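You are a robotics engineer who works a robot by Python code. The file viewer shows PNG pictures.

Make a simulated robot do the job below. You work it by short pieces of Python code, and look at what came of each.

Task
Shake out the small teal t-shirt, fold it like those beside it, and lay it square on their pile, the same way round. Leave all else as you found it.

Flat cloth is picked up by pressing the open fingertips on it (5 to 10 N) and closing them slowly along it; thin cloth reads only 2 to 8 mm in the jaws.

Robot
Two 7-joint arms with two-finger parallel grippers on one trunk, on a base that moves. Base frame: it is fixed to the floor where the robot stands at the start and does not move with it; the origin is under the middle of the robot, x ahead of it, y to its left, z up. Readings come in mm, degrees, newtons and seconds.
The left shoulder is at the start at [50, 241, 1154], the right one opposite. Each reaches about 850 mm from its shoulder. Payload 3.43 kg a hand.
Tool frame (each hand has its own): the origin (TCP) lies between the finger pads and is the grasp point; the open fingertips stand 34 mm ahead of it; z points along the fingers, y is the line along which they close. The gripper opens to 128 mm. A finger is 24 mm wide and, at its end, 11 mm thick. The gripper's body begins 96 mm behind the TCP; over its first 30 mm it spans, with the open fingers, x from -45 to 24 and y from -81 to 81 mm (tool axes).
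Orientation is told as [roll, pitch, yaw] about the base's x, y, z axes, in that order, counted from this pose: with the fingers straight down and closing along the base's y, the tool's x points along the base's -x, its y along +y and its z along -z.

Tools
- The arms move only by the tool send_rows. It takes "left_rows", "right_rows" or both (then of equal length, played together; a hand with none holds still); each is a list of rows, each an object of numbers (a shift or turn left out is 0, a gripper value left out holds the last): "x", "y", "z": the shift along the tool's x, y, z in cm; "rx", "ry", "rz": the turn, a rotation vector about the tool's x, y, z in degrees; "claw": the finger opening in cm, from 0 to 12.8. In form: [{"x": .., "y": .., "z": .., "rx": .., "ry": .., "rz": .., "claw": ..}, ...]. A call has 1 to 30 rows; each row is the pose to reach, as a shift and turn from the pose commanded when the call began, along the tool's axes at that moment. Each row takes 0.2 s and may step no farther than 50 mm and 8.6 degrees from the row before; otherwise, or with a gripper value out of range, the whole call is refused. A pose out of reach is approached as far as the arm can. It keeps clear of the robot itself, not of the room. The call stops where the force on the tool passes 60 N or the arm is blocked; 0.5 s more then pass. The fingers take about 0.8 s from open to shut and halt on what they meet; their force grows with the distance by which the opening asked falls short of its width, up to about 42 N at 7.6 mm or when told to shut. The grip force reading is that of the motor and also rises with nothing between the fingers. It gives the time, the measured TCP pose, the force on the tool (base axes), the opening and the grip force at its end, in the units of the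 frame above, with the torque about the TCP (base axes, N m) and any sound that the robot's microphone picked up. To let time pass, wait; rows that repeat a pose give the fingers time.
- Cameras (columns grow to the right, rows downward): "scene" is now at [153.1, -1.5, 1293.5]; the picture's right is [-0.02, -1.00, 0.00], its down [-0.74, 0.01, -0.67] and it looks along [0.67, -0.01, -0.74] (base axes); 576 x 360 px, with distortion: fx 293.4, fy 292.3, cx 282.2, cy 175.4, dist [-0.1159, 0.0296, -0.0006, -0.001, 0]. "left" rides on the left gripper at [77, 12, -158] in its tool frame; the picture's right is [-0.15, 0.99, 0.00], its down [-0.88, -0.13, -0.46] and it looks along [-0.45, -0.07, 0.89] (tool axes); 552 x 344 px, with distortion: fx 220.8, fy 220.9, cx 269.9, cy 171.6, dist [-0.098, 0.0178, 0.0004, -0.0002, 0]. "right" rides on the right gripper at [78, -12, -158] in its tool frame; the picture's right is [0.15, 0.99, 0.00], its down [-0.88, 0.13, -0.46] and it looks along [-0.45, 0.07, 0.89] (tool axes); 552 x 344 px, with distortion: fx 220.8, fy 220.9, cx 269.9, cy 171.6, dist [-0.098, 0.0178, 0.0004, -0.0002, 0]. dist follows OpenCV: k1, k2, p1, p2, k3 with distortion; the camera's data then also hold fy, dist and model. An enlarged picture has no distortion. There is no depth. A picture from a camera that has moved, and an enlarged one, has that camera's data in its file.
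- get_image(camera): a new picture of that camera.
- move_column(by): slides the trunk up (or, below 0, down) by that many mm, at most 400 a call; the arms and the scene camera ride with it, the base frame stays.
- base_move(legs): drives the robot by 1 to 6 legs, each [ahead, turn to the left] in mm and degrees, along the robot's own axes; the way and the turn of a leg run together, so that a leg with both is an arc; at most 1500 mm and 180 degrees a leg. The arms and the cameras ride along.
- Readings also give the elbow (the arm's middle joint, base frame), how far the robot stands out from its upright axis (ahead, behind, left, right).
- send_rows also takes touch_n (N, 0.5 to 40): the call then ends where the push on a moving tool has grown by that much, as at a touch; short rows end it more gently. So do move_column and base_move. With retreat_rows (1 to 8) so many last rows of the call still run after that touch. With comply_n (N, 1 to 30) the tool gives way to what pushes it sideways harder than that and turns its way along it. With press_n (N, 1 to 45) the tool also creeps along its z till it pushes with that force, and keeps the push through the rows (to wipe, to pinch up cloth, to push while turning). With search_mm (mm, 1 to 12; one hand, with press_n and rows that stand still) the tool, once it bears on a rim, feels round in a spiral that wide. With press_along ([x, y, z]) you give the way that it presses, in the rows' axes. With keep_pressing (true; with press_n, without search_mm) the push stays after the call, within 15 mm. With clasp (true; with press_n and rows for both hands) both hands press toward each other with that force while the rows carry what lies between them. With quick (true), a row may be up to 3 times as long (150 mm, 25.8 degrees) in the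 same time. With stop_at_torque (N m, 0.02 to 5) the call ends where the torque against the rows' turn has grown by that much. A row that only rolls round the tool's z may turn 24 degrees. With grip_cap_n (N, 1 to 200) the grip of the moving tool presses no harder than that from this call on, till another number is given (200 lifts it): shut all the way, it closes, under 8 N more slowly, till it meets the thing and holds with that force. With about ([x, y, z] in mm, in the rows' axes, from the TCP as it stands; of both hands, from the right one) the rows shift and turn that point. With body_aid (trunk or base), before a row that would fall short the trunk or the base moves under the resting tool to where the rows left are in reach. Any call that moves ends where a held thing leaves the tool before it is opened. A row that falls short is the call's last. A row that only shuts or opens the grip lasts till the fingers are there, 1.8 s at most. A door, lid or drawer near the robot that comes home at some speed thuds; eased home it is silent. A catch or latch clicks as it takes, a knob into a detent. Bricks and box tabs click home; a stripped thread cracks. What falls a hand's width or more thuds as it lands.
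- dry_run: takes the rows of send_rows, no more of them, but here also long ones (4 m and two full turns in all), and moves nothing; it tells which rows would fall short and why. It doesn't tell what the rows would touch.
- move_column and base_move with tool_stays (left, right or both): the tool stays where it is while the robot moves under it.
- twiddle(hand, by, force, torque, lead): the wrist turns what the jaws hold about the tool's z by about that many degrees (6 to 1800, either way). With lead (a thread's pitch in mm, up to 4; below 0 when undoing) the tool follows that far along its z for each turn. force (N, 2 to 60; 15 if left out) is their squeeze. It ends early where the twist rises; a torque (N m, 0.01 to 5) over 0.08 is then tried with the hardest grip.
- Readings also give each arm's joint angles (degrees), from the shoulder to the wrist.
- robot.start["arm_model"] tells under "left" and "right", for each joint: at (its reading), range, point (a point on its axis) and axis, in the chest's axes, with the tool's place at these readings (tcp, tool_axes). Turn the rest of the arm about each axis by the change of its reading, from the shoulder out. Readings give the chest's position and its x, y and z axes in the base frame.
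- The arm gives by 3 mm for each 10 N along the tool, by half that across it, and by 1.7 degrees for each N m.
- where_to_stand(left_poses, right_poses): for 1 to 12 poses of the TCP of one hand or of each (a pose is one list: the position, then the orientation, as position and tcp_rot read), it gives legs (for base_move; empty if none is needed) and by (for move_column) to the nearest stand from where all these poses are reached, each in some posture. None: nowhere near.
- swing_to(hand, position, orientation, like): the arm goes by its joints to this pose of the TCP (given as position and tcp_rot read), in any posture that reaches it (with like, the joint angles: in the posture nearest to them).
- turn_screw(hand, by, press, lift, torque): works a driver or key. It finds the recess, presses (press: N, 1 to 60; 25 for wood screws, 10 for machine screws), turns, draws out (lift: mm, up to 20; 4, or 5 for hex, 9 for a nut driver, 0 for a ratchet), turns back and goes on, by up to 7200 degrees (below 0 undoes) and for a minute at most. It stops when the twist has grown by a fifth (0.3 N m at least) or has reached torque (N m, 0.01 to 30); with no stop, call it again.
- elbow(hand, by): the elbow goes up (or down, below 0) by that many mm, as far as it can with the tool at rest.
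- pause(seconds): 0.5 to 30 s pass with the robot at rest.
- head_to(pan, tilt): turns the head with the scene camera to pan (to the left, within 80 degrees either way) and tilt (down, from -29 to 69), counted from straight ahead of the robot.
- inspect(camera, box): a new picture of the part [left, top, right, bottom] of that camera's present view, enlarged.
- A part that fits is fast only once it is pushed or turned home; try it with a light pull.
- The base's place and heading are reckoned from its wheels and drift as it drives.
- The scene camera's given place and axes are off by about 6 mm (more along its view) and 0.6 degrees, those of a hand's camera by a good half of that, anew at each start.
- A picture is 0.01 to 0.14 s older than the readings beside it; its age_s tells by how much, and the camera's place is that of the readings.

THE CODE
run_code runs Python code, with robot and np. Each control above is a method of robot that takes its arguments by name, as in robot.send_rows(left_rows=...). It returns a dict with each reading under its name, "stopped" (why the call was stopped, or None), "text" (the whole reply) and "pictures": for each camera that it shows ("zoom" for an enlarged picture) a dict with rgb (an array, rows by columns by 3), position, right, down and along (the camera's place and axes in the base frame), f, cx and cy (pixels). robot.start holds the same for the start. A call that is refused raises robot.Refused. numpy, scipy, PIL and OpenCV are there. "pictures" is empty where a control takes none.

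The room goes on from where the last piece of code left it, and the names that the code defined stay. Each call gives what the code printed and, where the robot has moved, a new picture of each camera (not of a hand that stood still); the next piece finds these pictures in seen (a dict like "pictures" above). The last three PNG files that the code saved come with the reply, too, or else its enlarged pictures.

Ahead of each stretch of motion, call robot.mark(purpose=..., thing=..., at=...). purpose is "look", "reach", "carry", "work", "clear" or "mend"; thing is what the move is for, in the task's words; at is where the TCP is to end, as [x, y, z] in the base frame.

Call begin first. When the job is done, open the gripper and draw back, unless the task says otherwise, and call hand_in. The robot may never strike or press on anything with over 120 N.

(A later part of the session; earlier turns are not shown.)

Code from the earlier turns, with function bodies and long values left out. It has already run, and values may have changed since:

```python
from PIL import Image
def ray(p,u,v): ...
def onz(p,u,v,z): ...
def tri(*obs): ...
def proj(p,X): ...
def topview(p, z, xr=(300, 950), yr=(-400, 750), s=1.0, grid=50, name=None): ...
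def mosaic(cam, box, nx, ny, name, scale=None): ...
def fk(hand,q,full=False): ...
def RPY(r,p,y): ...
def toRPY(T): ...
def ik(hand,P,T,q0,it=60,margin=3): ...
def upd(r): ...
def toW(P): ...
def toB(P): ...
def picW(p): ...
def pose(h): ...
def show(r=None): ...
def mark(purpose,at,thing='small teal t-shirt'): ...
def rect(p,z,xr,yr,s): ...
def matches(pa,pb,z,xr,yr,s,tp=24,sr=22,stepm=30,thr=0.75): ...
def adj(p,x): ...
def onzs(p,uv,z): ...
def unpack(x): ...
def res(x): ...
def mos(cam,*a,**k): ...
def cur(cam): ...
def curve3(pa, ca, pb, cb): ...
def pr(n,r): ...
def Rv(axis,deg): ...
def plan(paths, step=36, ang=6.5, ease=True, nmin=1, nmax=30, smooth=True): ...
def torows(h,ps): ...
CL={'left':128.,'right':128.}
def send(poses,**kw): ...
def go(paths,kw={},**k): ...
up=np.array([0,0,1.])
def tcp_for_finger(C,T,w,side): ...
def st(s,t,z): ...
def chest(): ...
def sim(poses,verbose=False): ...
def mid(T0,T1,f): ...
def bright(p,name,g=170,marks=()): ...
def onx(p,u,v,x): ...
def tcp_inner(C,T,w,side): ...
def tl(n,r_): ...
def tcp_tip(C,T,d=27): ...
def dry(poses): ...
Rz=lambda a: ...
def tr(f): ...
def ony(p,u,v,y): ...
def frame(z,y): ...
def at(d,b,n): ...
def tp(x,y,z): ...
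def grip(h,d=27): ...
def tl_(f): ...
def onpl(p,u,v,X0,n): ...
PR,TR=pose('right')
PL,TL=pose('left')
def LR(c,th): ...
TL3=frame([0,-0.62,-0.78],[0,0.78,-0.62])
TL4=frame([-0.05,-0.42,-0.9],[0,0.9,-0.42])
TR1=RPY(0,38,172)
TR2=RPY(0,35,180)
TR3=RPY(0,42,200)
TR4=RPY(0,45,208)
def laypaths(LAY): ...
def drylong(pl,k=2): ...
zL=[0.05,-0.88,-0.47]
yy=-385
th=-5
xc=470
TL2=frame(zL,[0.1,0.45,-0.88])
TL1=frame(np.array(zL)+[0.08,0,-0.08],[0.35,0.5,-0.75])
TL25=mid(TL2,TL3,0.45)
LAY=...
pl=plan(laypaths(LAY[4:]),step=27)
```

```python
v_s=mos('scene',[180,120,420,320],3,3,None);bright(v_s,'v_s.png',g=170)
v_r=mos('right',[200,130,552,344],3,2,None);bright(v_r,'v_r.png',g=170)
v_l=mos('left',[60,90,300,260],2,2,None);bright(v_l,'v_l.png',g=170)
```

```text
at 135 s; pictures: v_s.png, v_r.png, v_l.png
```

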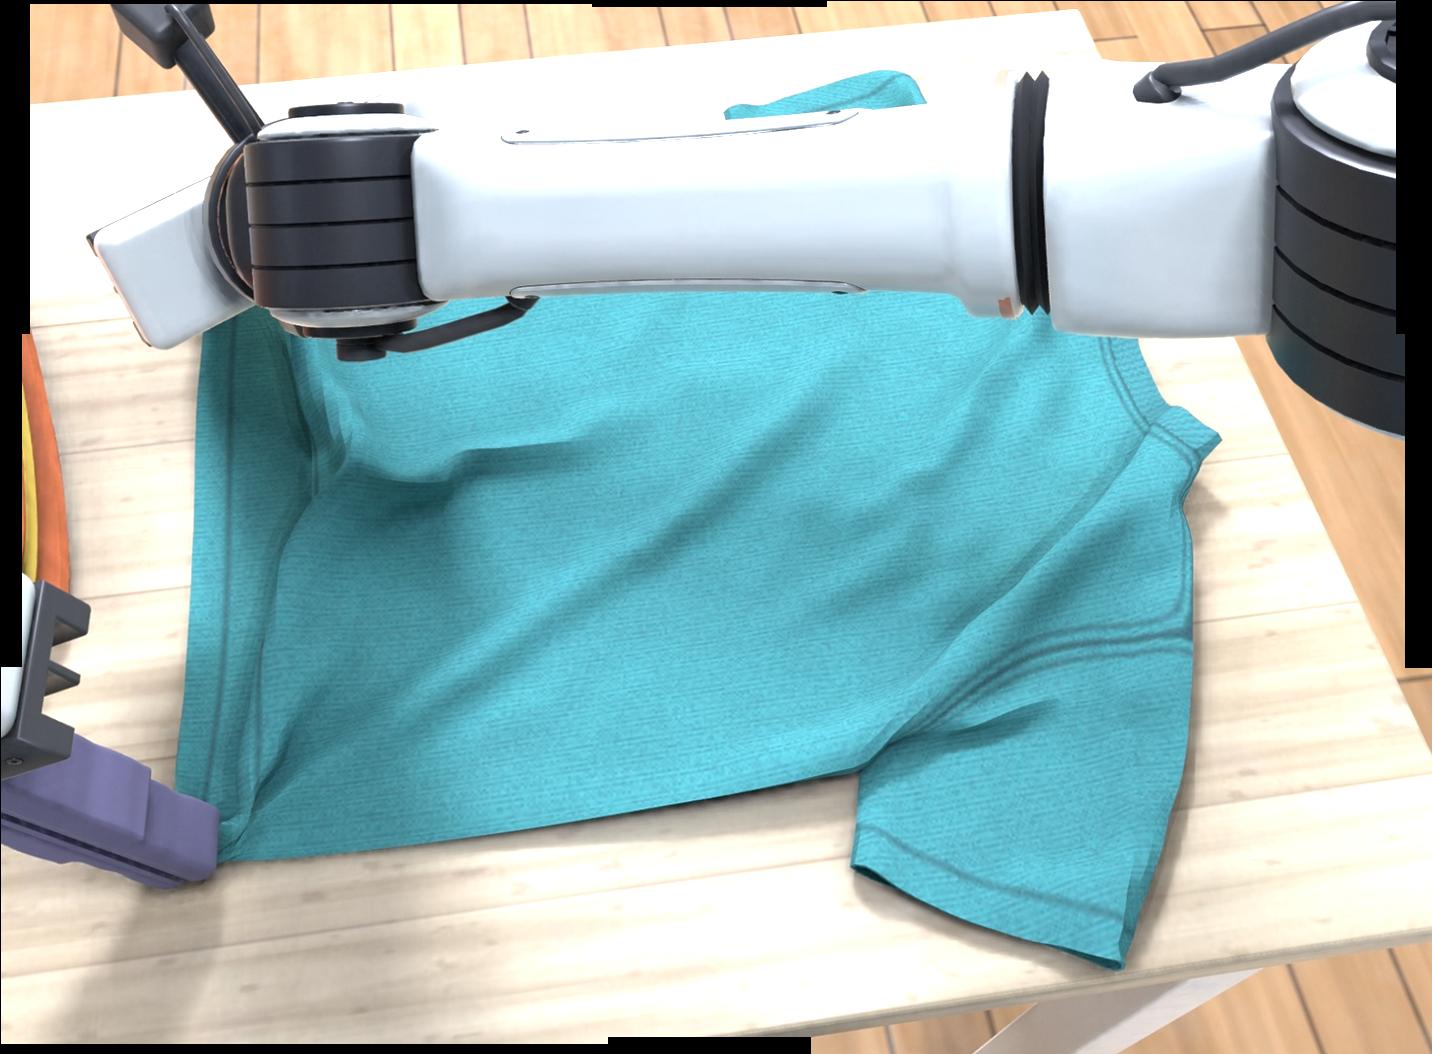

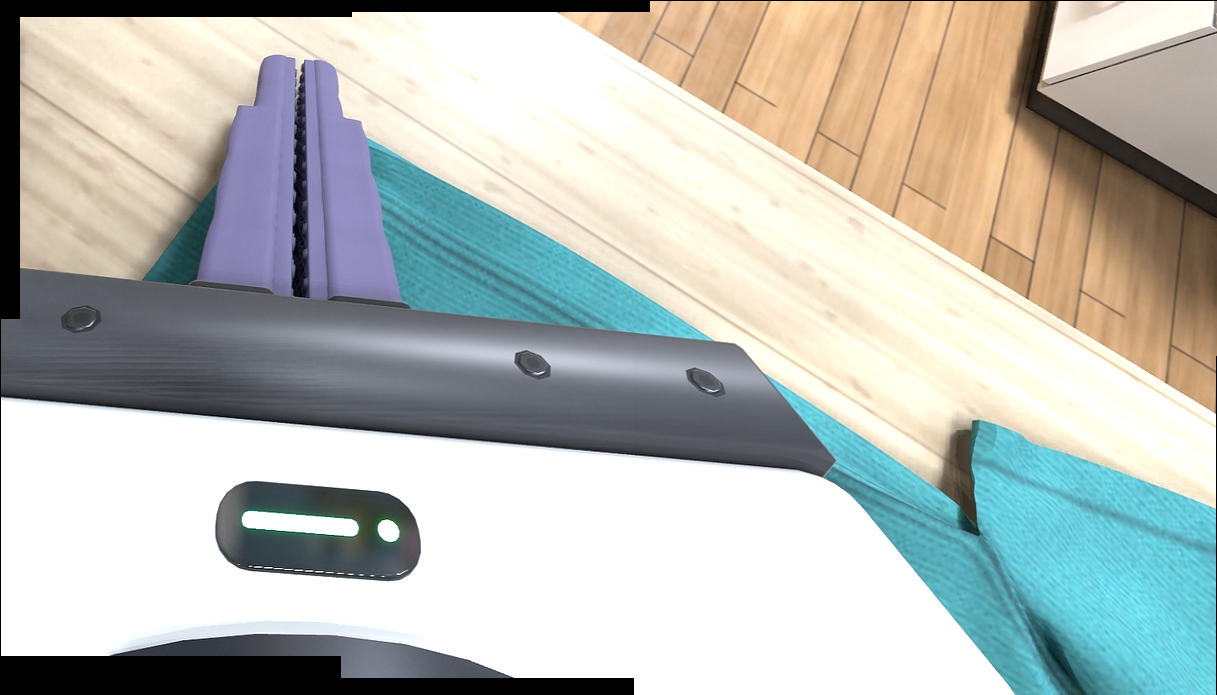

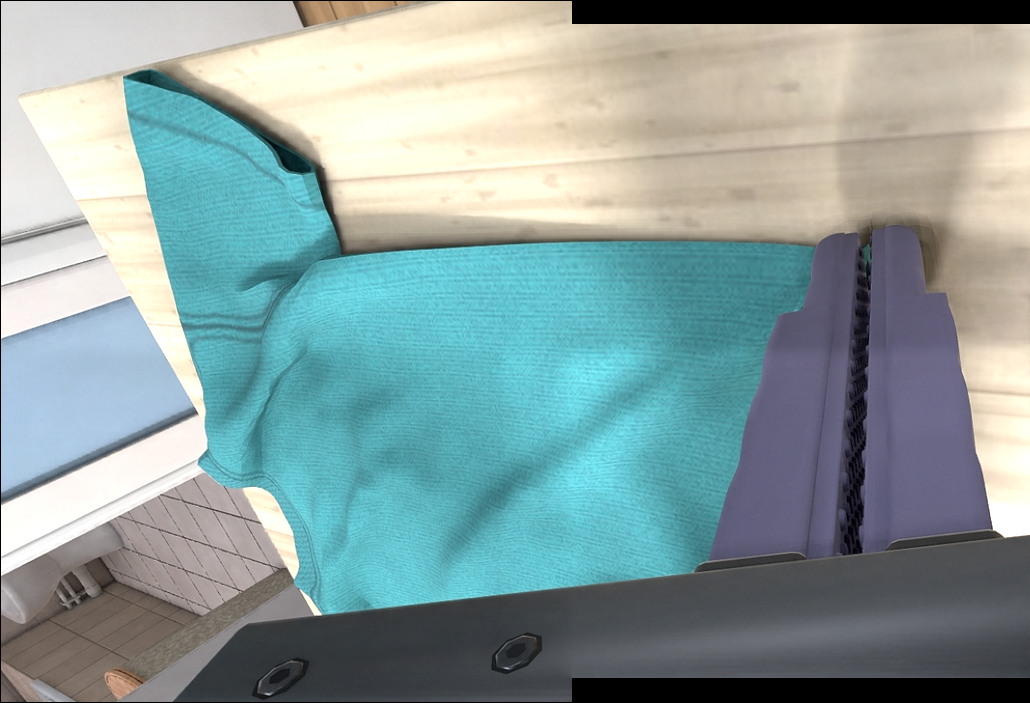

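```python
PR,TR=pose('right');PL,TL=pose('left')
TX=RPY(0,0,-90)
Lw=[(PL+[0,8,22],TL,26),(PL+[-8,25,60],mid(TL,TX,0.3),40),([300,165,925],mid(TL,TX,0.65),45),([295,160,930],TX,45)]
Rw=[(PR+[0,0,22],TR,26),(PR+[-40,-40,85],mid(TR,TX,0.25),40),([430,-170,970],mid(TR,TX,0.65),45),([310,-300,950],TX,45)]
pl=plan({'left':Lw,'right':Rw},step=42,ang=7.8)
pl={'left':[(PL+[0,0,1],TL,16),(PL+[0,1,3],TL,22)]+[(a,b,max(c,22)) for a,b,c in pl['left']],'right':[(PR+[0,0,2],TR,16),(PR+[0,0,4],TR,22)]+[(a,b,max(c,22)) for a,b,c in pl['right']]}
sim(pl)
if dry(pl):
    mark('clear',pl['right'][-1][0]);r=send(pl);show(r)
    v_s=mos('scene',[180,115,425,320],3,3,None);topview(v_s,806,(220,730),(-370,190),2.2,name='t1.png')
```

```text
left worst 0.5 end [ 105.7   42.5 -120.5  136.2   83.9  -68.     1.7] maxstep 8.508559064888104 q4max 136.20615969546736
right worst 0.0 end [  99.9   77.6 -109.7  135.3  -95.6   81.6  -32.2] maxstep 8.980830150109824 q4max 135.29791300203496
18 rows: every row is in reach
stopped: None | t 139.2
left W [296.3 158.4 927.3] [ -0.2   0.4 -90.1] F [-0.6 -0.5 -1.1] w 44.2 gf 0.0 q [105.1, 42.0, -120.2, 135.7, 83.7, -68.4, 1.8]
right W [ 314.2 -300.2  951.5] [ -0.9   0.2 -89.9] F [ 0.3  0.  -0.3] w 44.9 gf 0.0 q [97.3, 77.0, -106.5, 134.0, -94.7, 82.5, -33.0]
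chest [   1.1    0.6 1224.1] base [188.3, 19.7, 12.4]
at 139 s; pictures: scene, right, left, t1.png
```

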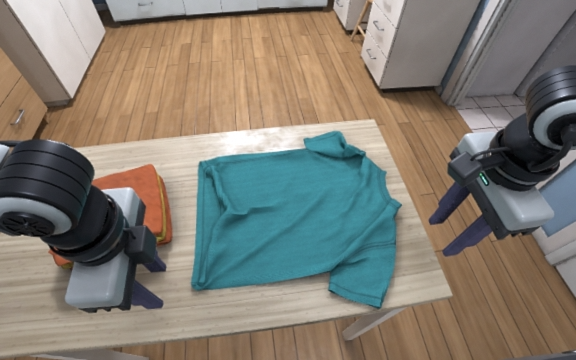

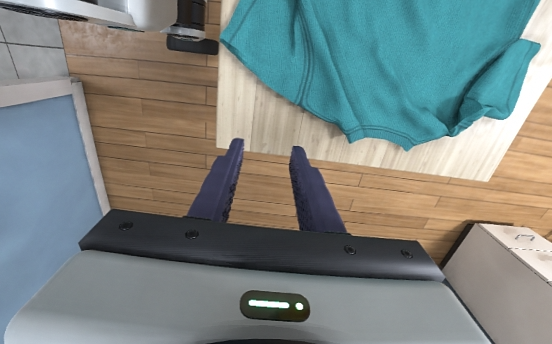

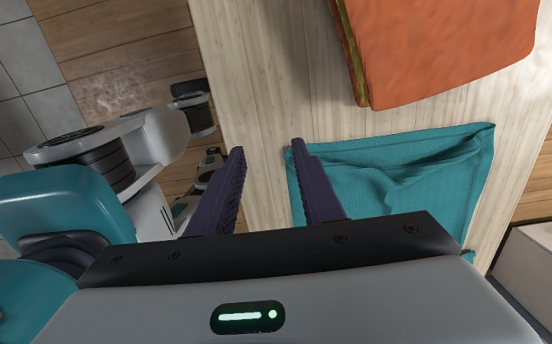

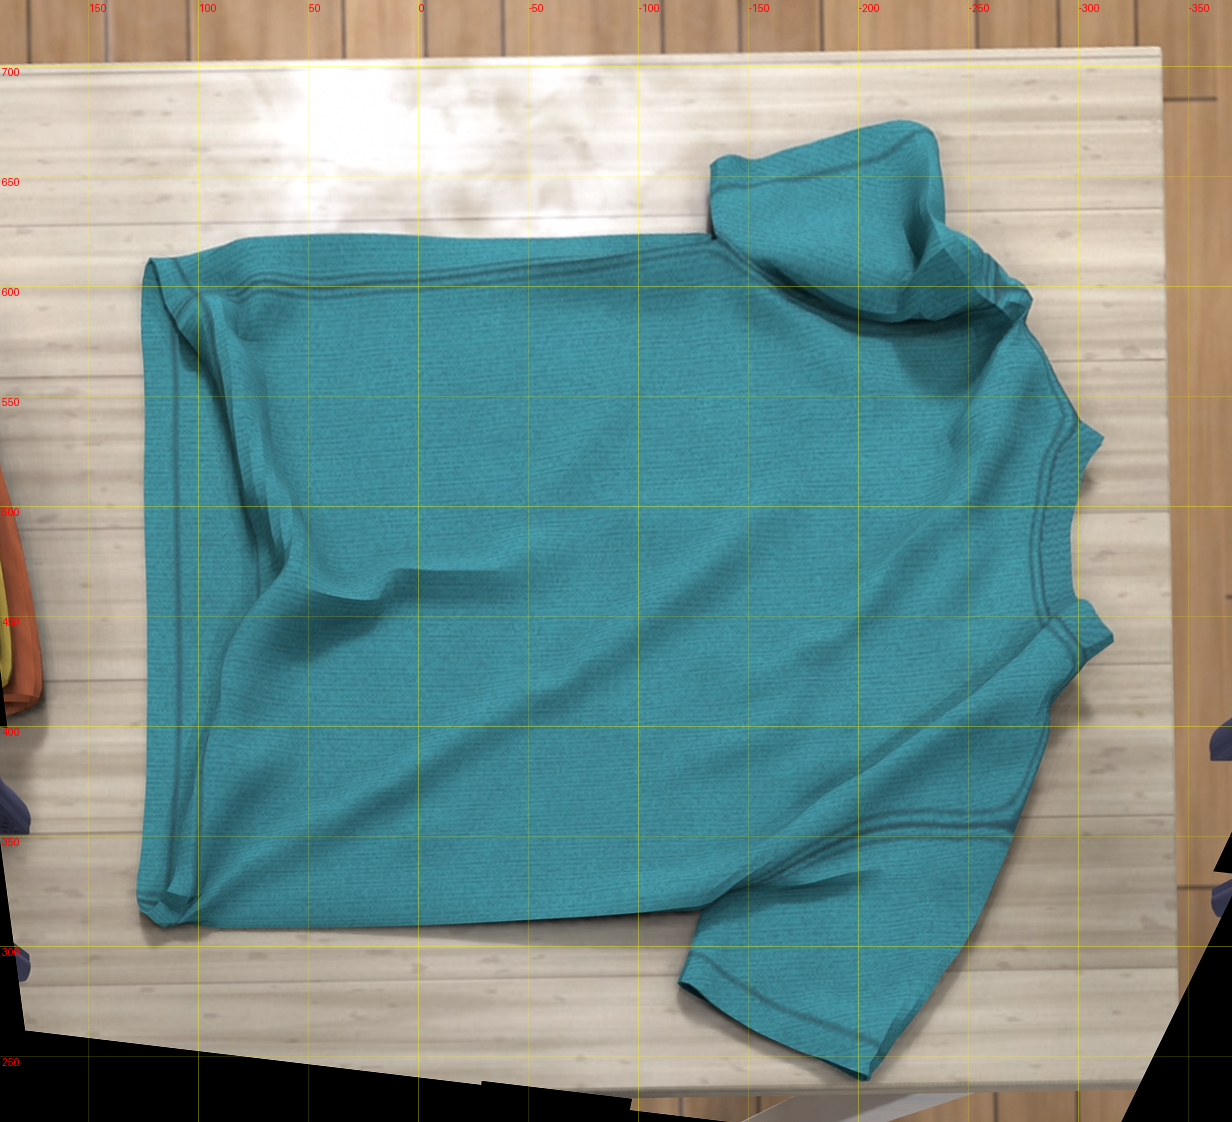

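```python
cl=cur('left');cr=cur('right')
for uv in[(95,168),(120,200),(137,245),(150,200),(190,130),(170,235)]:
    print(uv,ony(cl,*uv,100),ony(cl,*uv,0))
v_r=mos('right',[215,0,552,160],3,2,None);v_l=mos('left',[275,110,510,265],3,2,None)
topview(v_r,806,(220,730),(-370,-100),2.2,name='t2.png');topview(v_l,806,(280,660),(-100,190),2.5,name='t3.png')
f_s=mos('scene',[295,122,385,185],2,2,None);bright(f_s,'f_s.png',g=200)
```

```text
(95, 168) [-95.9 100.  686.9] [-394.4    0.   392.8]
(120, 200) [ 73.6 100.  841.8] [-100.5    0.   661.5]
(137, 245) [156.5 100.  936.4] [ 43.5   0.  825.6]
(150, 200) [126.7 100.  851.9] [ -8.3   0.  679.1]
(190, 130) [ 56.3 100.  488.5] [-130.4    0.    48.7]
(170, 235) [187.7 100.  925.8] [ 97.5  -0.  807.2]
at 139 s; pictures: t2.png, t3.png, f_s.png
```

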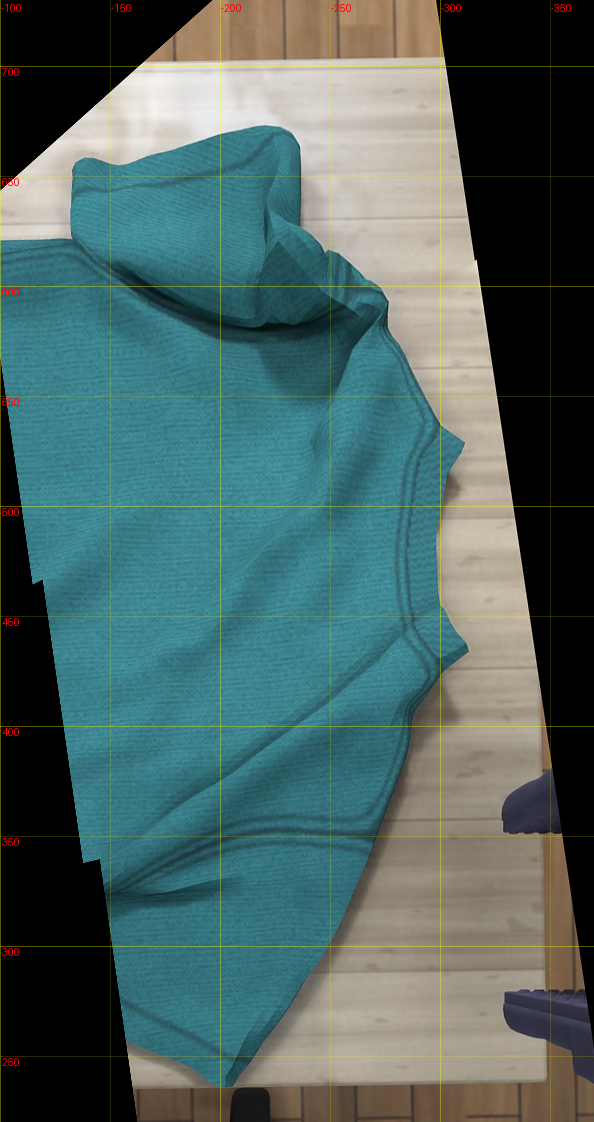

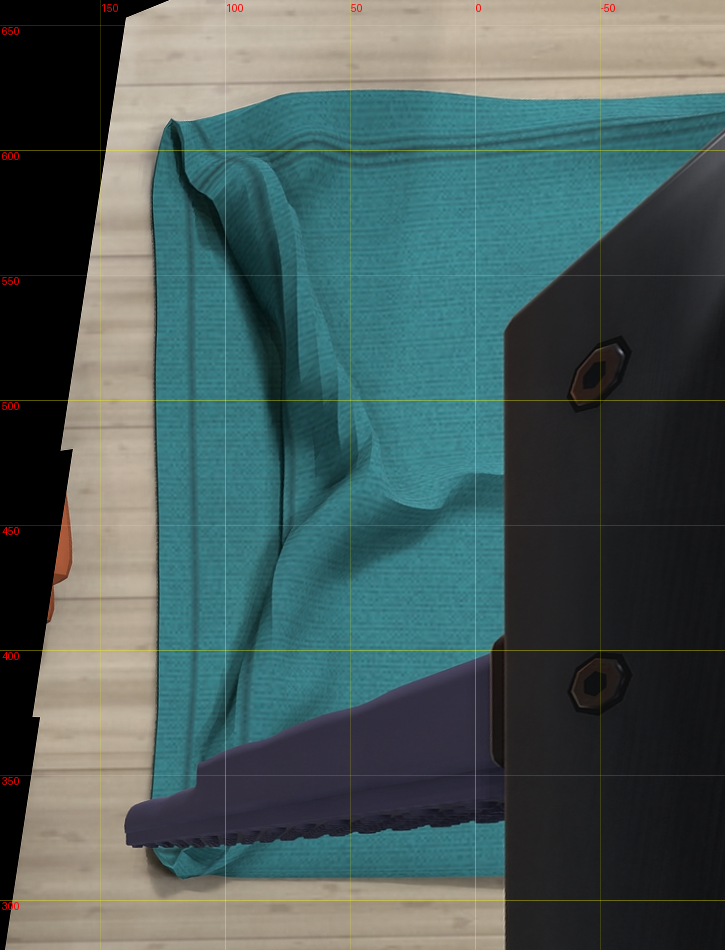

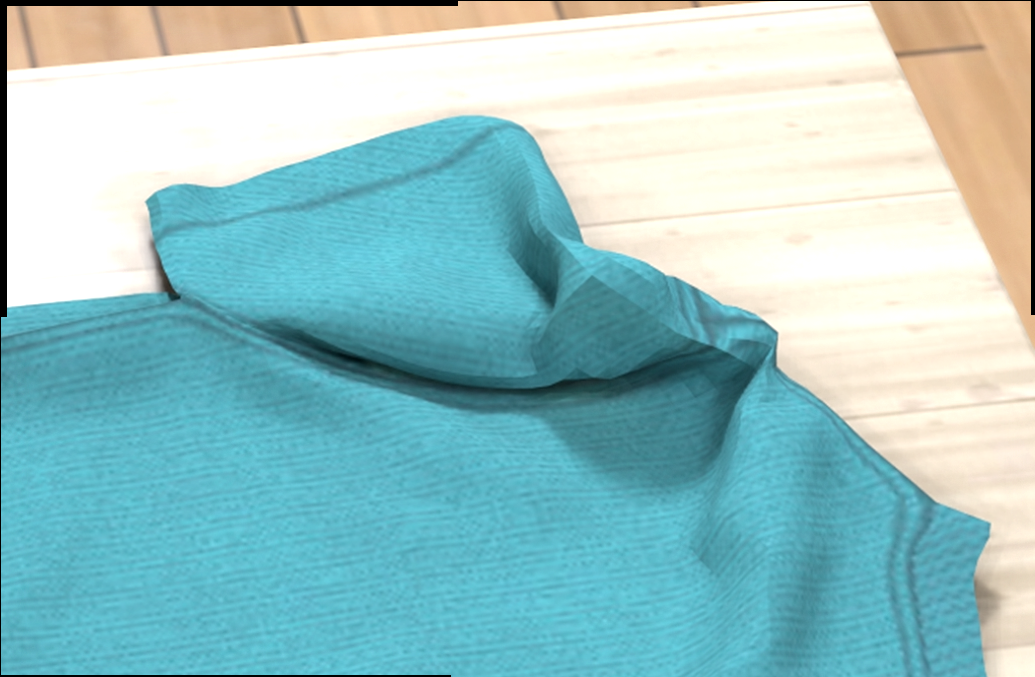

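```python
TRn=RPY(0,0,-118);TLn=RPY(0,0,-90)
Lp=np.array([320,103,842.]);Rp=np.array([265,-178,842.])
pl=plan({'left':[([315,115,880],TLn,35),(Lp,TLn,34)],'right':[([272,-195,885],TRn,36),(Rp,TRn,35)]},step=30)
sim(pl)
if dry(pl):
    mark('reach',Rp);r=send(pl);show(r)
    a=mos('left',[215,95,325,185],1,1,None);b=mos('right',[215,95,325,185],1,1,None)
    Image.fromarray(np.hstack([a['rgb'][:330],b['rgb'][:330]])).save('ab.png')
```

```text
left worst 0.3 end [  91.9   26.6 -122.6  120.9   74.   -62.2    7.6] maxstep 2.7896226194704496 q4max 134.5706488100713
right worst 0.4 end [  78.4   49.3 -114.3  135.9 -120.1   73.5   30.8] maxstep 15.067493712233333 q4max 140.2675959352792
7 rows: every row is in reach
stopped: None | t 141.6
left W [319.5 104.7 840.7] [  0.   0. -90.] F [-0.2 -0.4  0.2] w 34.3 gf 0.0 q [91.6, 26.9, -122.6, 120.7, 73.7, -62.2, 7.3]
right W [ 263.3 -177.6  841. ] [   0.1   -0.1 -118.3] F [ 0.4 -0.4  0.6] w 35.2 gf 0.0 q [77.8, 49.2, -114.2, 135.7, -120.6, 73.7, 31.2]
chest [   1.7    0.  1225.6] base [188.3, 19.7, 12.4]
at 142 s; pictures: scene, right, left, ab.png
```

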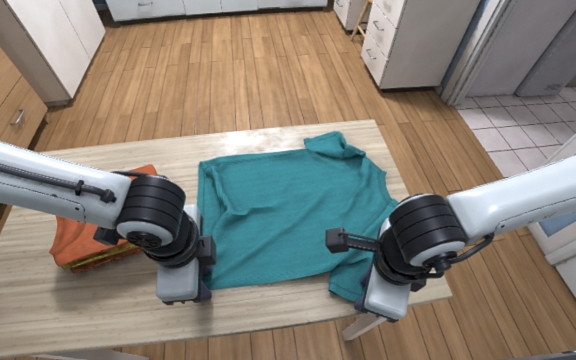

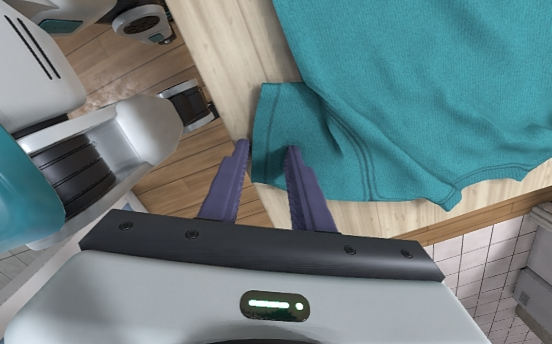

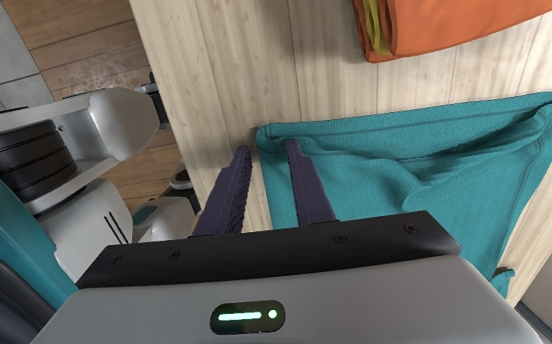

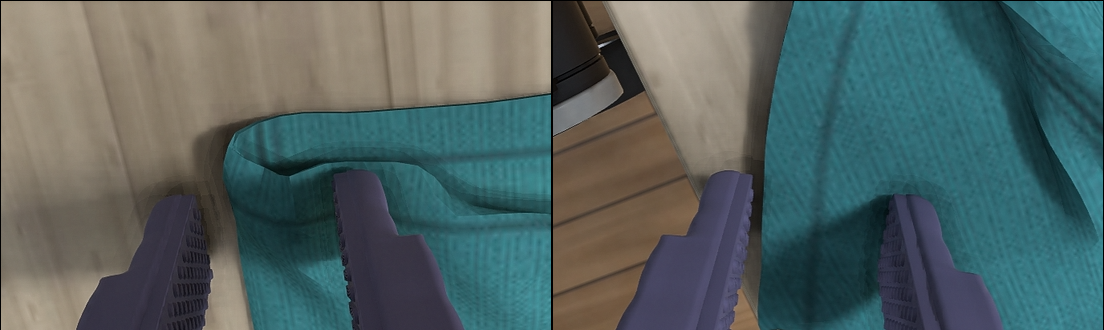

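```python
def pinch(spec,n=6,press=6,pre=2):
    # spec: {hand: shift of the TCP while closing}
    ps={}
    for h,sh in spec.items():
        P,T=pose(h);w=CL[h];sh=np.array(sh,float)
        ps[h]=[(P,T,w)]*pre+[(P+sh*f,T,w*(1-f)) for f in np.arange(1,n+1)/n]+[(P+sh,T,0)]*2
    r=send(ps,press_n=press);show(r);return r
def two(box=[215,95,325,185],name='ab.png'):
    a=mos('left',box,1,1,None);b=mos('right',box,1,1,None);h=min(a['rgb'].shape[0],b['rgb'].shape[0])
    Image.fromarray(np.hstack([a['rgb'][:h],b['rgb'][:h]])).point(lambda v:min(255,int(v*1.4))).save(name);return a,b
mark('work',Rp-[0,0,5])
r=pinch({'left':[11,0,0],'right':[0,0,0]});print(r['text'])
two();
```

```text
stopped: None | t 143.8
left W [330.  104.  836.4] [  0.2  -0.1 -90.2] F [-2.1 -0.8  6. ] w 2.7 gf 41.8 q [90.9, 26.7, -122.6, 118.6, 73.8, -61.6, 5.5]
right W [ 263.8 -178.2  837.4] [   0.6    0.  -118.4] F [ 0.8 -0.4  5. ] w 6.3 gf 4.5 q [77.0, 48.8, -114.5, 135.3, -122.1, 73.7, 31.7]
chest [   1.3    0.2 1225.7] base [188.3, 19.7, 12.4]
clock: 143.8
left_position: [484.7, 192.0, 836.4]
left_tcp_rot: [0.2, -0.1, -77.7]
left_contact_force: [-1.9, -1.2, 6.0]
left_mean force: [-1.69, -0.92, 5.57]
left_ft_torque: [0.0, 0.03, -0.01]
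left_grip_width: 2.7
left_finger_force: 41.8
left_joint angles: [90.9, 26.7, -122.6, 118.6, 73.8, -61.6, 5.5]
left_elbow: [435.2, 453.4, 1220.3]
right_position: [481.1, -97.9, 837.4]
right_tcp_rot: [0.6, 0.0, -105.9]
right_contact_force: [0.9, -0.2, 5.0]
right_mean force: [1.61, 0.04, 5.69]
right_ft_torque: [-0.03, -0.08, 0.04]
right_grip_width: 6.3
right_finger_force: 4.5
right_joint angles: [77.0, 48.8, -114.5, 135.3, -122.1, 73.7, 31.7]
right_elbow: [540.2, -373.4, 1171.1]
left joints allow a turn about the tool's z of: [180.0, -200.0]
right joints allow a turn about the tool's z of: [150.0, -220.0]
trunk travel left (down, up): [-395.0, 6.0]
robot x, y, heading: [188.3, 19.7, 12.4]
stands out: [394.0, 280.0, 434.0, 530.0]
chest position: [186.2, 19.5, 1225.7]
chest axes: [[0.9761, 0.2171, 0.0006], [-0.2171, 0.9761, 0.0], [-0.0006, -0.0001, 1.0]]
head pan, tilt: [-7.9, 53.9]
at 144 s; pictures: scene, right, left, ab.png
```

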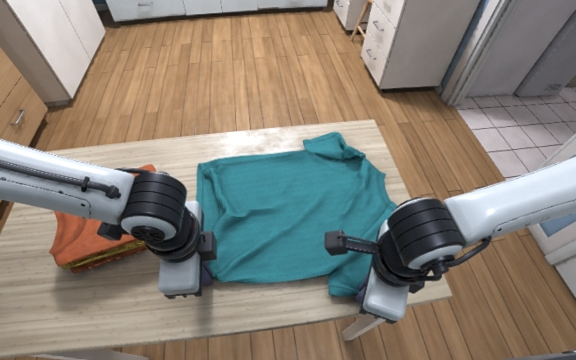

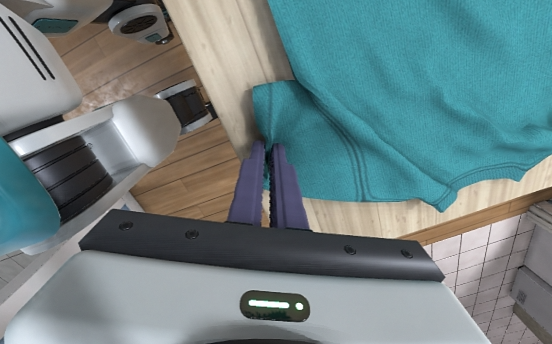

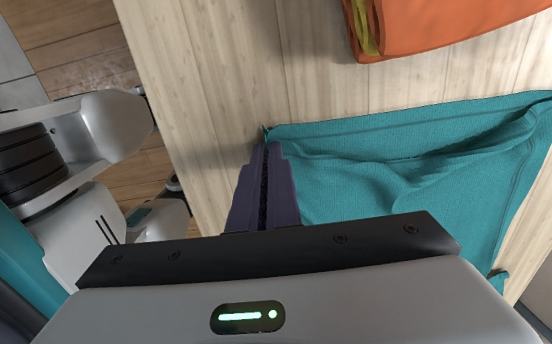

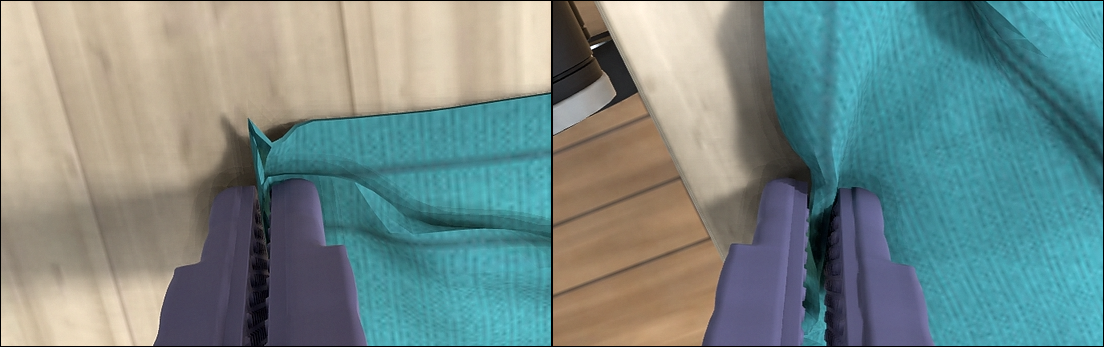

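```python
r=upd(robot.pause(seconds=0.5));show(r)
v_r=mos('right',[235,0,552,225],3,2,None);topview(v_r,805,(220,730),(-370,-50),2.0,name='t2.png')
v_s=mos('scene',[180,115,425,320],3,3,None);topview(v_s,805,(220,730),(-370,190),2.0,name='t1.png')
```

```text
stopped: None | t 144.3
left W [330.1 104.  836.4] [  0.1  -0.  -90.1] F [-0.6 -0.4  4.9] w 2.7 gf 41.8 q [91.0, 26.7, -122.6, 118.6, 73.8, -61.6, 5.5]
right W [ 263.8 -178.2  837.5] [   0.6    0.  -118.4] F [ 1.5 -1.   5.7] w 6.3 gf 4.9 q [77.0, 48.8, -114.5, 135.3, -122.0, 73.7, 31.7]
chest [   1.4    0.2 1225.7] base [188.3, 19.7, 12.4]
at 144 s; pictures: scene, t2.png, t1.png
```

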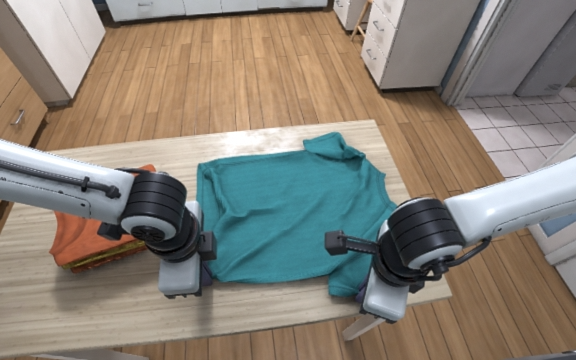

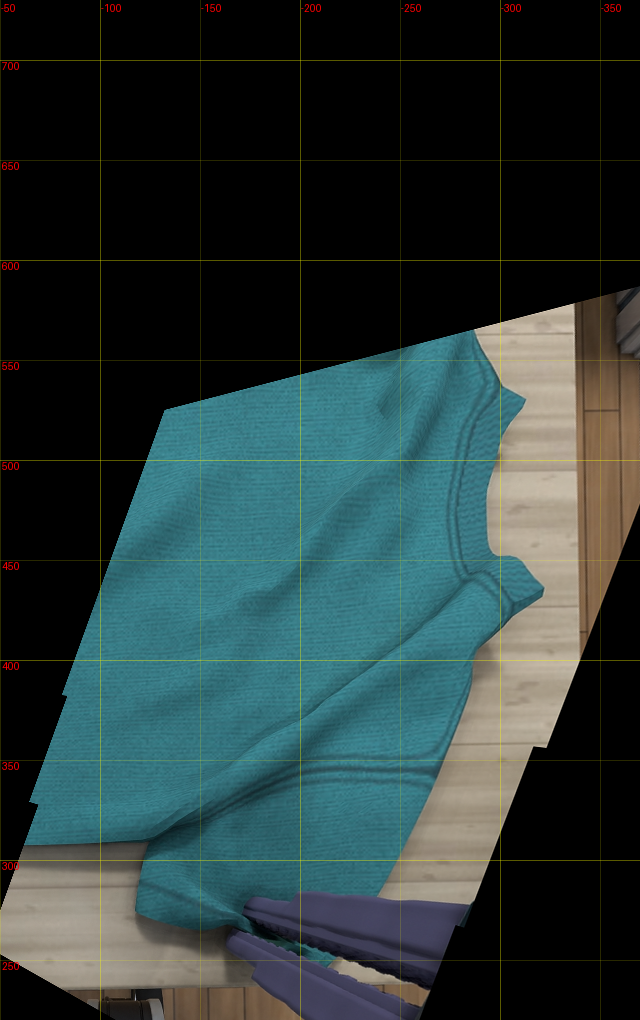

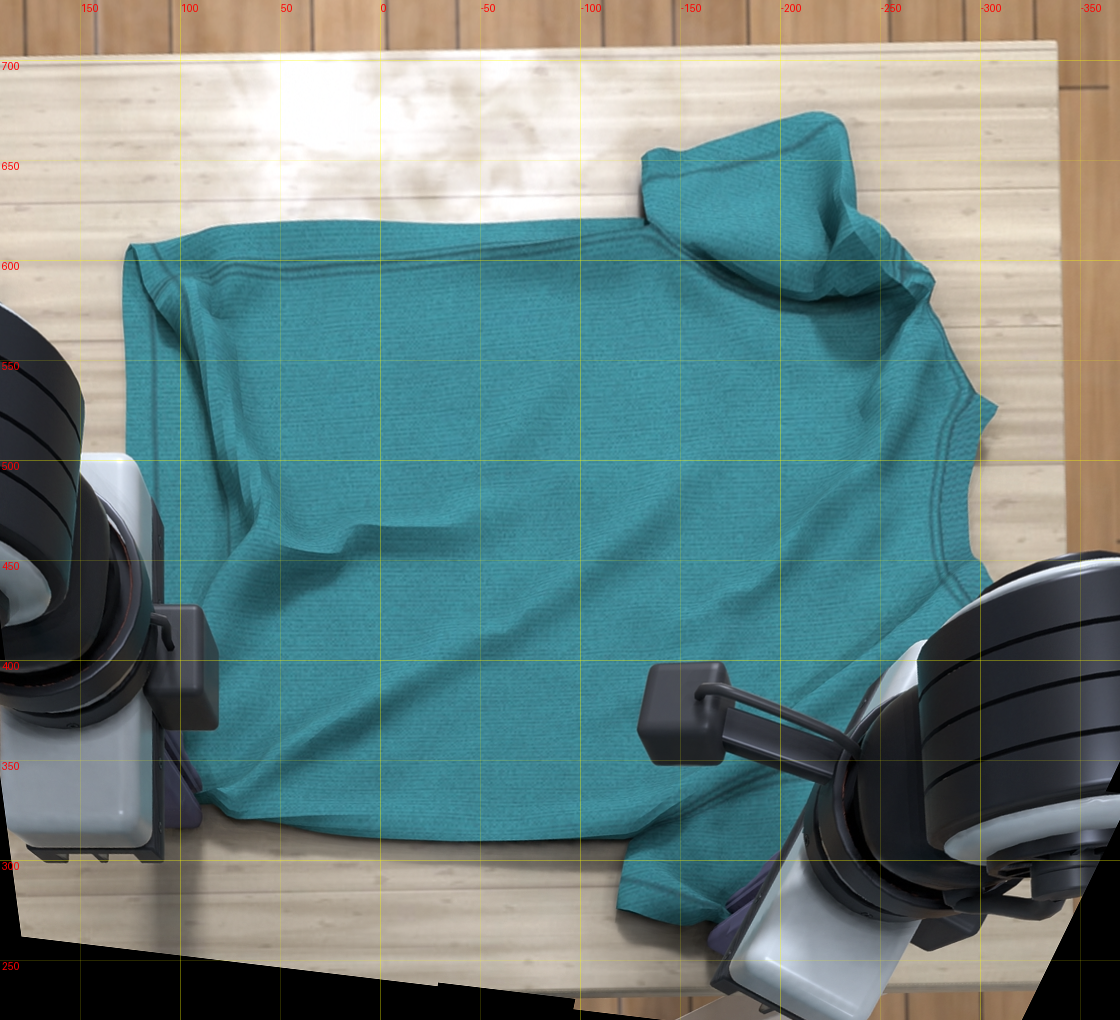

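```python
def tip(h): 
    P,T=pose(h);return P+34*T[:,2]
def arc(p0,p1,h,T0,T1,n):
    out=[]
    for f in np.arange(1,n+1)/n:
        s=(1-np.cos(np.pi*f))/2;T=mid(T0,T1,s)
        C=np.array(p0)*(1-s)+np.array(p1)*s+up*h*np.sin(np.pi*f)
        out.append((C-34*T[:,2],T,0))
    return out
PR,TR=pose('right');PL,TL=pose('left');tL=tip('left');tR=tip('right')
TRe=Rv([0,1,0],20)@RPY(0,0,-66);TLe=Rv([0,1,0],25)@RPY(0,0,-90)
print(TRe[:,2],TLe[:,2])
r1=np.array([252,-190,812.]);l1=tL+[0,1,6]
pl={'left':[(PL+[0,0,4],TL,0),(l1-34*TL[:,2],TL,0),(l1-34*TL[:,2],TL,0)]+arc(l1,[424,105,813],34,TL,TLe,15),
    'right':[(PR+[-2,-2,6],TR,0),(PR+[-8,-8,8],TR,0),(r1-34*TR[:,2],TR,0)]+arc(r1,[513,-187,818],92,TR,TRe,15)}
sim(pl)
if dry(pl):
    mark('work',pl['right'][-1][0]);r=send(pl);show(r)
    v_s=mos('scene',[180,115,425,320],3,3,None);topview(v_s,808,(220,730),(-370,190),2.0,name='t1.png');two([150,60,400,220]);
```

```text
[-0.3  0.  -0.9] [-0.4  0.  -0.9]
left worst 0.4 end [  83.3   15.3 -112.7   66.3  113.5  -81.8  -44.3] maxstep 5.679787346011068 q4max 119.45763475510856
right worst 0.2 end [  79.3   16.7 -102.8   45.9  -76.5   89.1  -85.9] maxstep 11.052404994609983 q4max 140.73848731769675
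18 rows: every row is in reach
stopped: None | t 148.5
left W [436.6 105.  841.7] [-24.8  -0.1 -89.8] F [ 0.7 -1.5  0.9] w 2.6 gf 41.2 q [83.2, 15.5, -112.5, 66.6, 113.0, -81.5, -43.9]
right W [ 525.  -186.   843.7] [-18.5   8.  -67.2] F [-1.1  0.  -0.3] w 3.5 gf 42.1 q [78.2, 16.0, -101.6, 44.3, -77.8, 89.4, -86.6]
chest [   1.2   -0.5 1226.1] base [188.3, 19.7, 12.4]
at 149 s; pictures: scene, right, left, t1.png, ab.png
```

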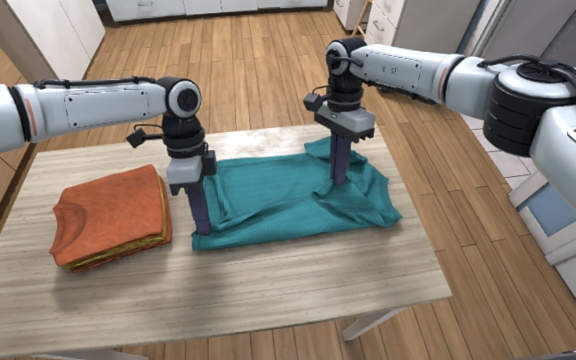

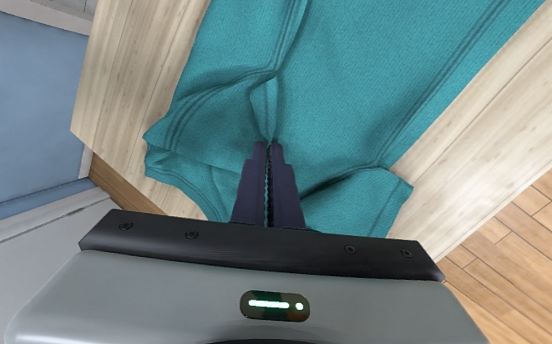

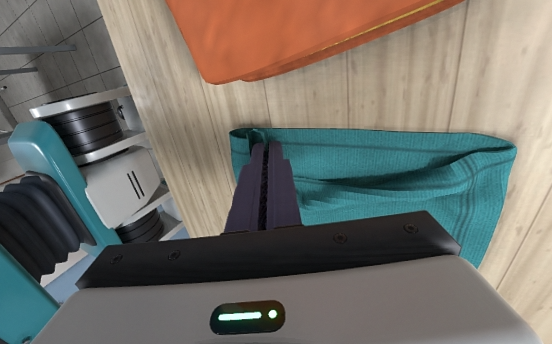

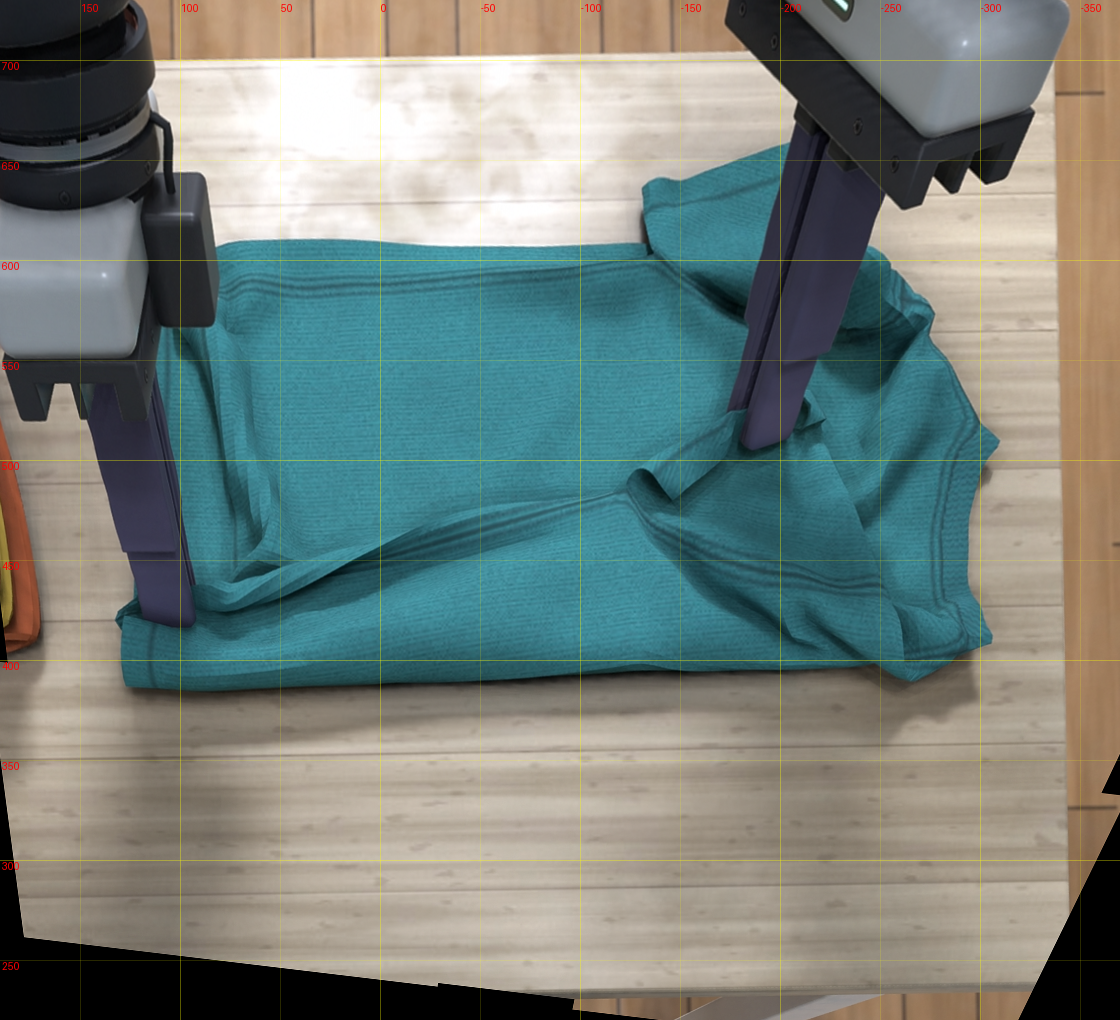

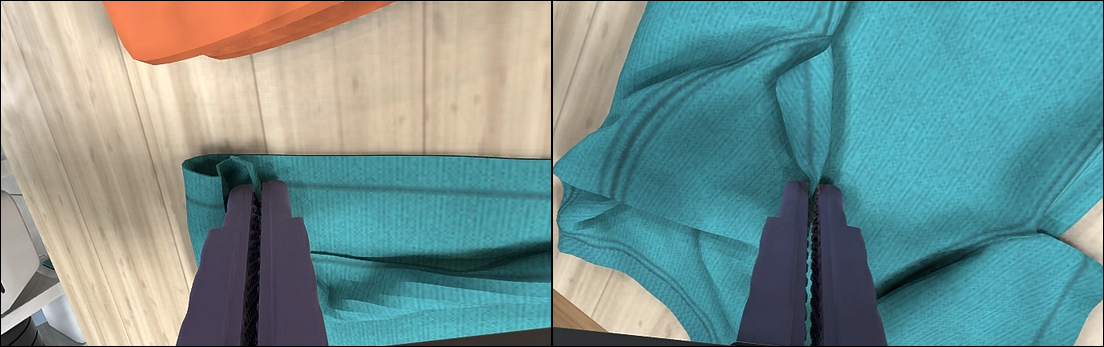

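```python
PR,TR=pose('right');PL,TL=pose('left');tL=tip('left');tR=tip('right')
pl={'right':arc(tR,[476,-188,815],16,TR,TR,6),'left':arc(tL,[419,105,811],3,TL,TL,6)}
mark('mend',pl['right'][-1][0]);r=send(pl);show(r)
v_s=mos('scene',[180,115,425,320],3,3,None);topview(v_s,808,(320,700),(-370,190),2.0,name='t1.png');two([130,40,400,220]);
```

```text
stopped: None | t 150.2
left W [435.9 105.9 841.7] [-25.2  -0.4 -89.9] F [ 0.1 -0.4 -0.2] w 2.6 gf 41.9 q [82.9, 15.8, -112.2, 66.8, 113.2, -81.7, -44.2]
right W [ 488.1 -188.3  848.4] [-18.7   8.  -67.4] F [0.  0.2 0.9] w 3.5 gf 42.3 q [79.2, 24.1, -101.8, 61.3, -78.5, 87.4, -77.9]
chest [   1.2   -0.4 1226.1] base [188.3, 19.7, 12.4]
at 150 s; pictures: scene, right, t1.png, ab.png
```

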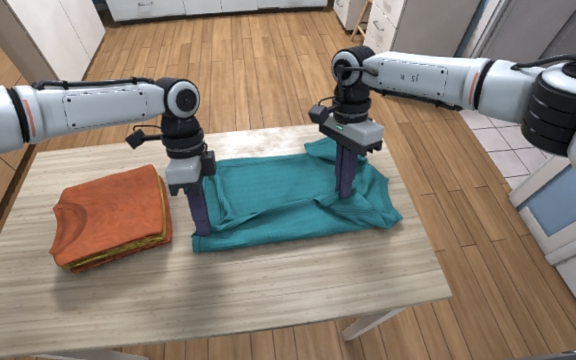

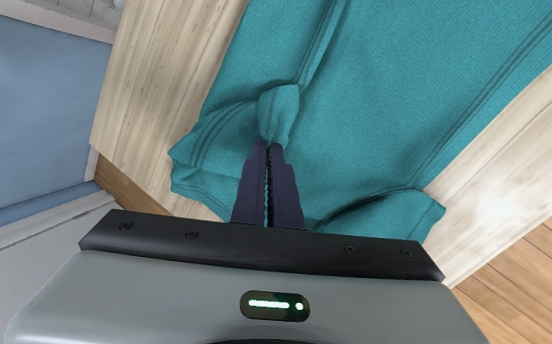

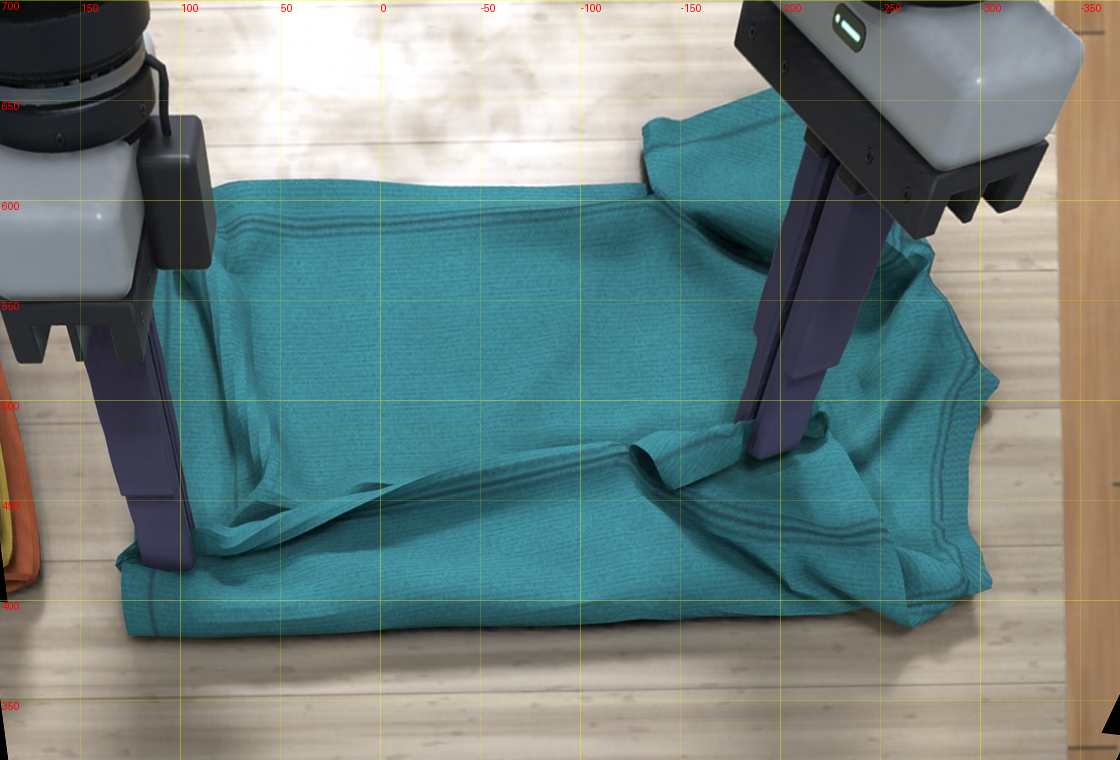

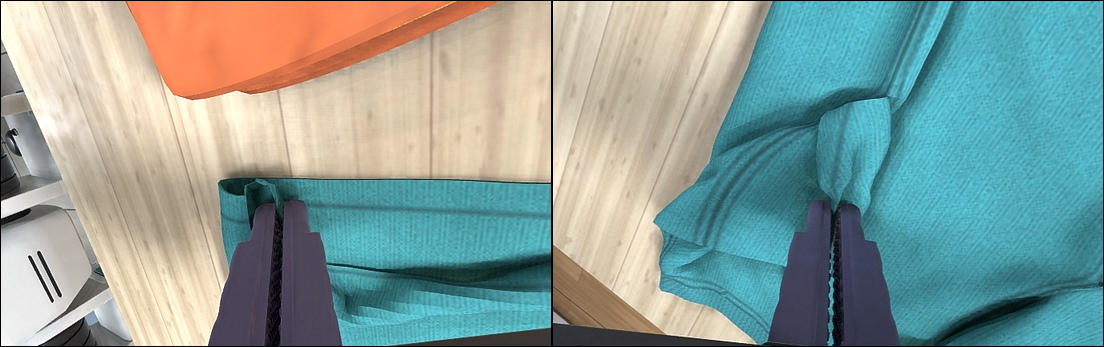

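```python
PR,TR=pose('right');PL,TL=pose('left')
TRm=RPY(0,0,-92);TLm=RPY(0,0,-90)
def tw(C,T,c=0): return (np.array(C,float)-34*T[:,2],T,c)
R_=[tw([445,-189,878],mid(TR,TRm,0.4)),tw([395,-190,908],mid(TR,TRm,0.8)),tw([348,-190,896],TRm),tw([392,-189,890],mid(TRm,TRe,0.3)),tw([442,-188,864],mid(TRm,TRe,0.7)),tw([474,-187,816],TRe)]
L_=[tw([405,105,832],mid(TL,TLm,0.4)),tw([383,105,840],mid(TL,TLm,0.8)),tw([362,105,831],TLm),tw([374,105,831],mid(TLm,TLe,0.3)),tw([389,105,826],mid(TLm,TLe,0.7)),tw([400,105,813],TLe)]
pl=plan({'left':L_,'right':R_},step=22,ang=6);sim(pl)
if dry(pl):
    mark('mend',pl['right'][-1][0]);r=send(pl);show(r)
    v_s=mos('scene',[180,115,425,320],3,3,None);topview(v_s,808,(320,700),(-370,190),2.0,name='t1.png');two([130,40,400,220]);
```

```text
left worst 0.2 end [  84.7   17.9 -114.3   74.1  113.3  -78.8  -40.2] maxstep 6.619008630956927 q4max 114.60964831869586
right worst 0.4 end [  79.9   24.6 -103.2   63.2  -77.8   86.   -76.8] maxstep 9.636685934308943 q4max 126.87121910752839
18 rows: every row is in reach
stopped: None | t 154.3
left W [413.2 103.1 843.4] [-24.6   0.1 -89.9] F [-0.2  0.  -0.2] w 2.6 gf 42.3 q [84.9, 18.3, -113.8, 75.2, 112.7, -78.9, -39.2]
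right W [ 484.9 -186.9  848.8] [-18.3   7.9 -67.2] F [-0.9  0.3  0.7] w 3.4 gf 41.8 q [80.0, 25.1, -102.7, 64.0, -78.4, 86.3, -76.4]
chest [   1.     0.3 1222.7] base [188.3, 19.7, 12.4]
at 154 s; pictures: scene, right, left, t1.png, ab.png
```

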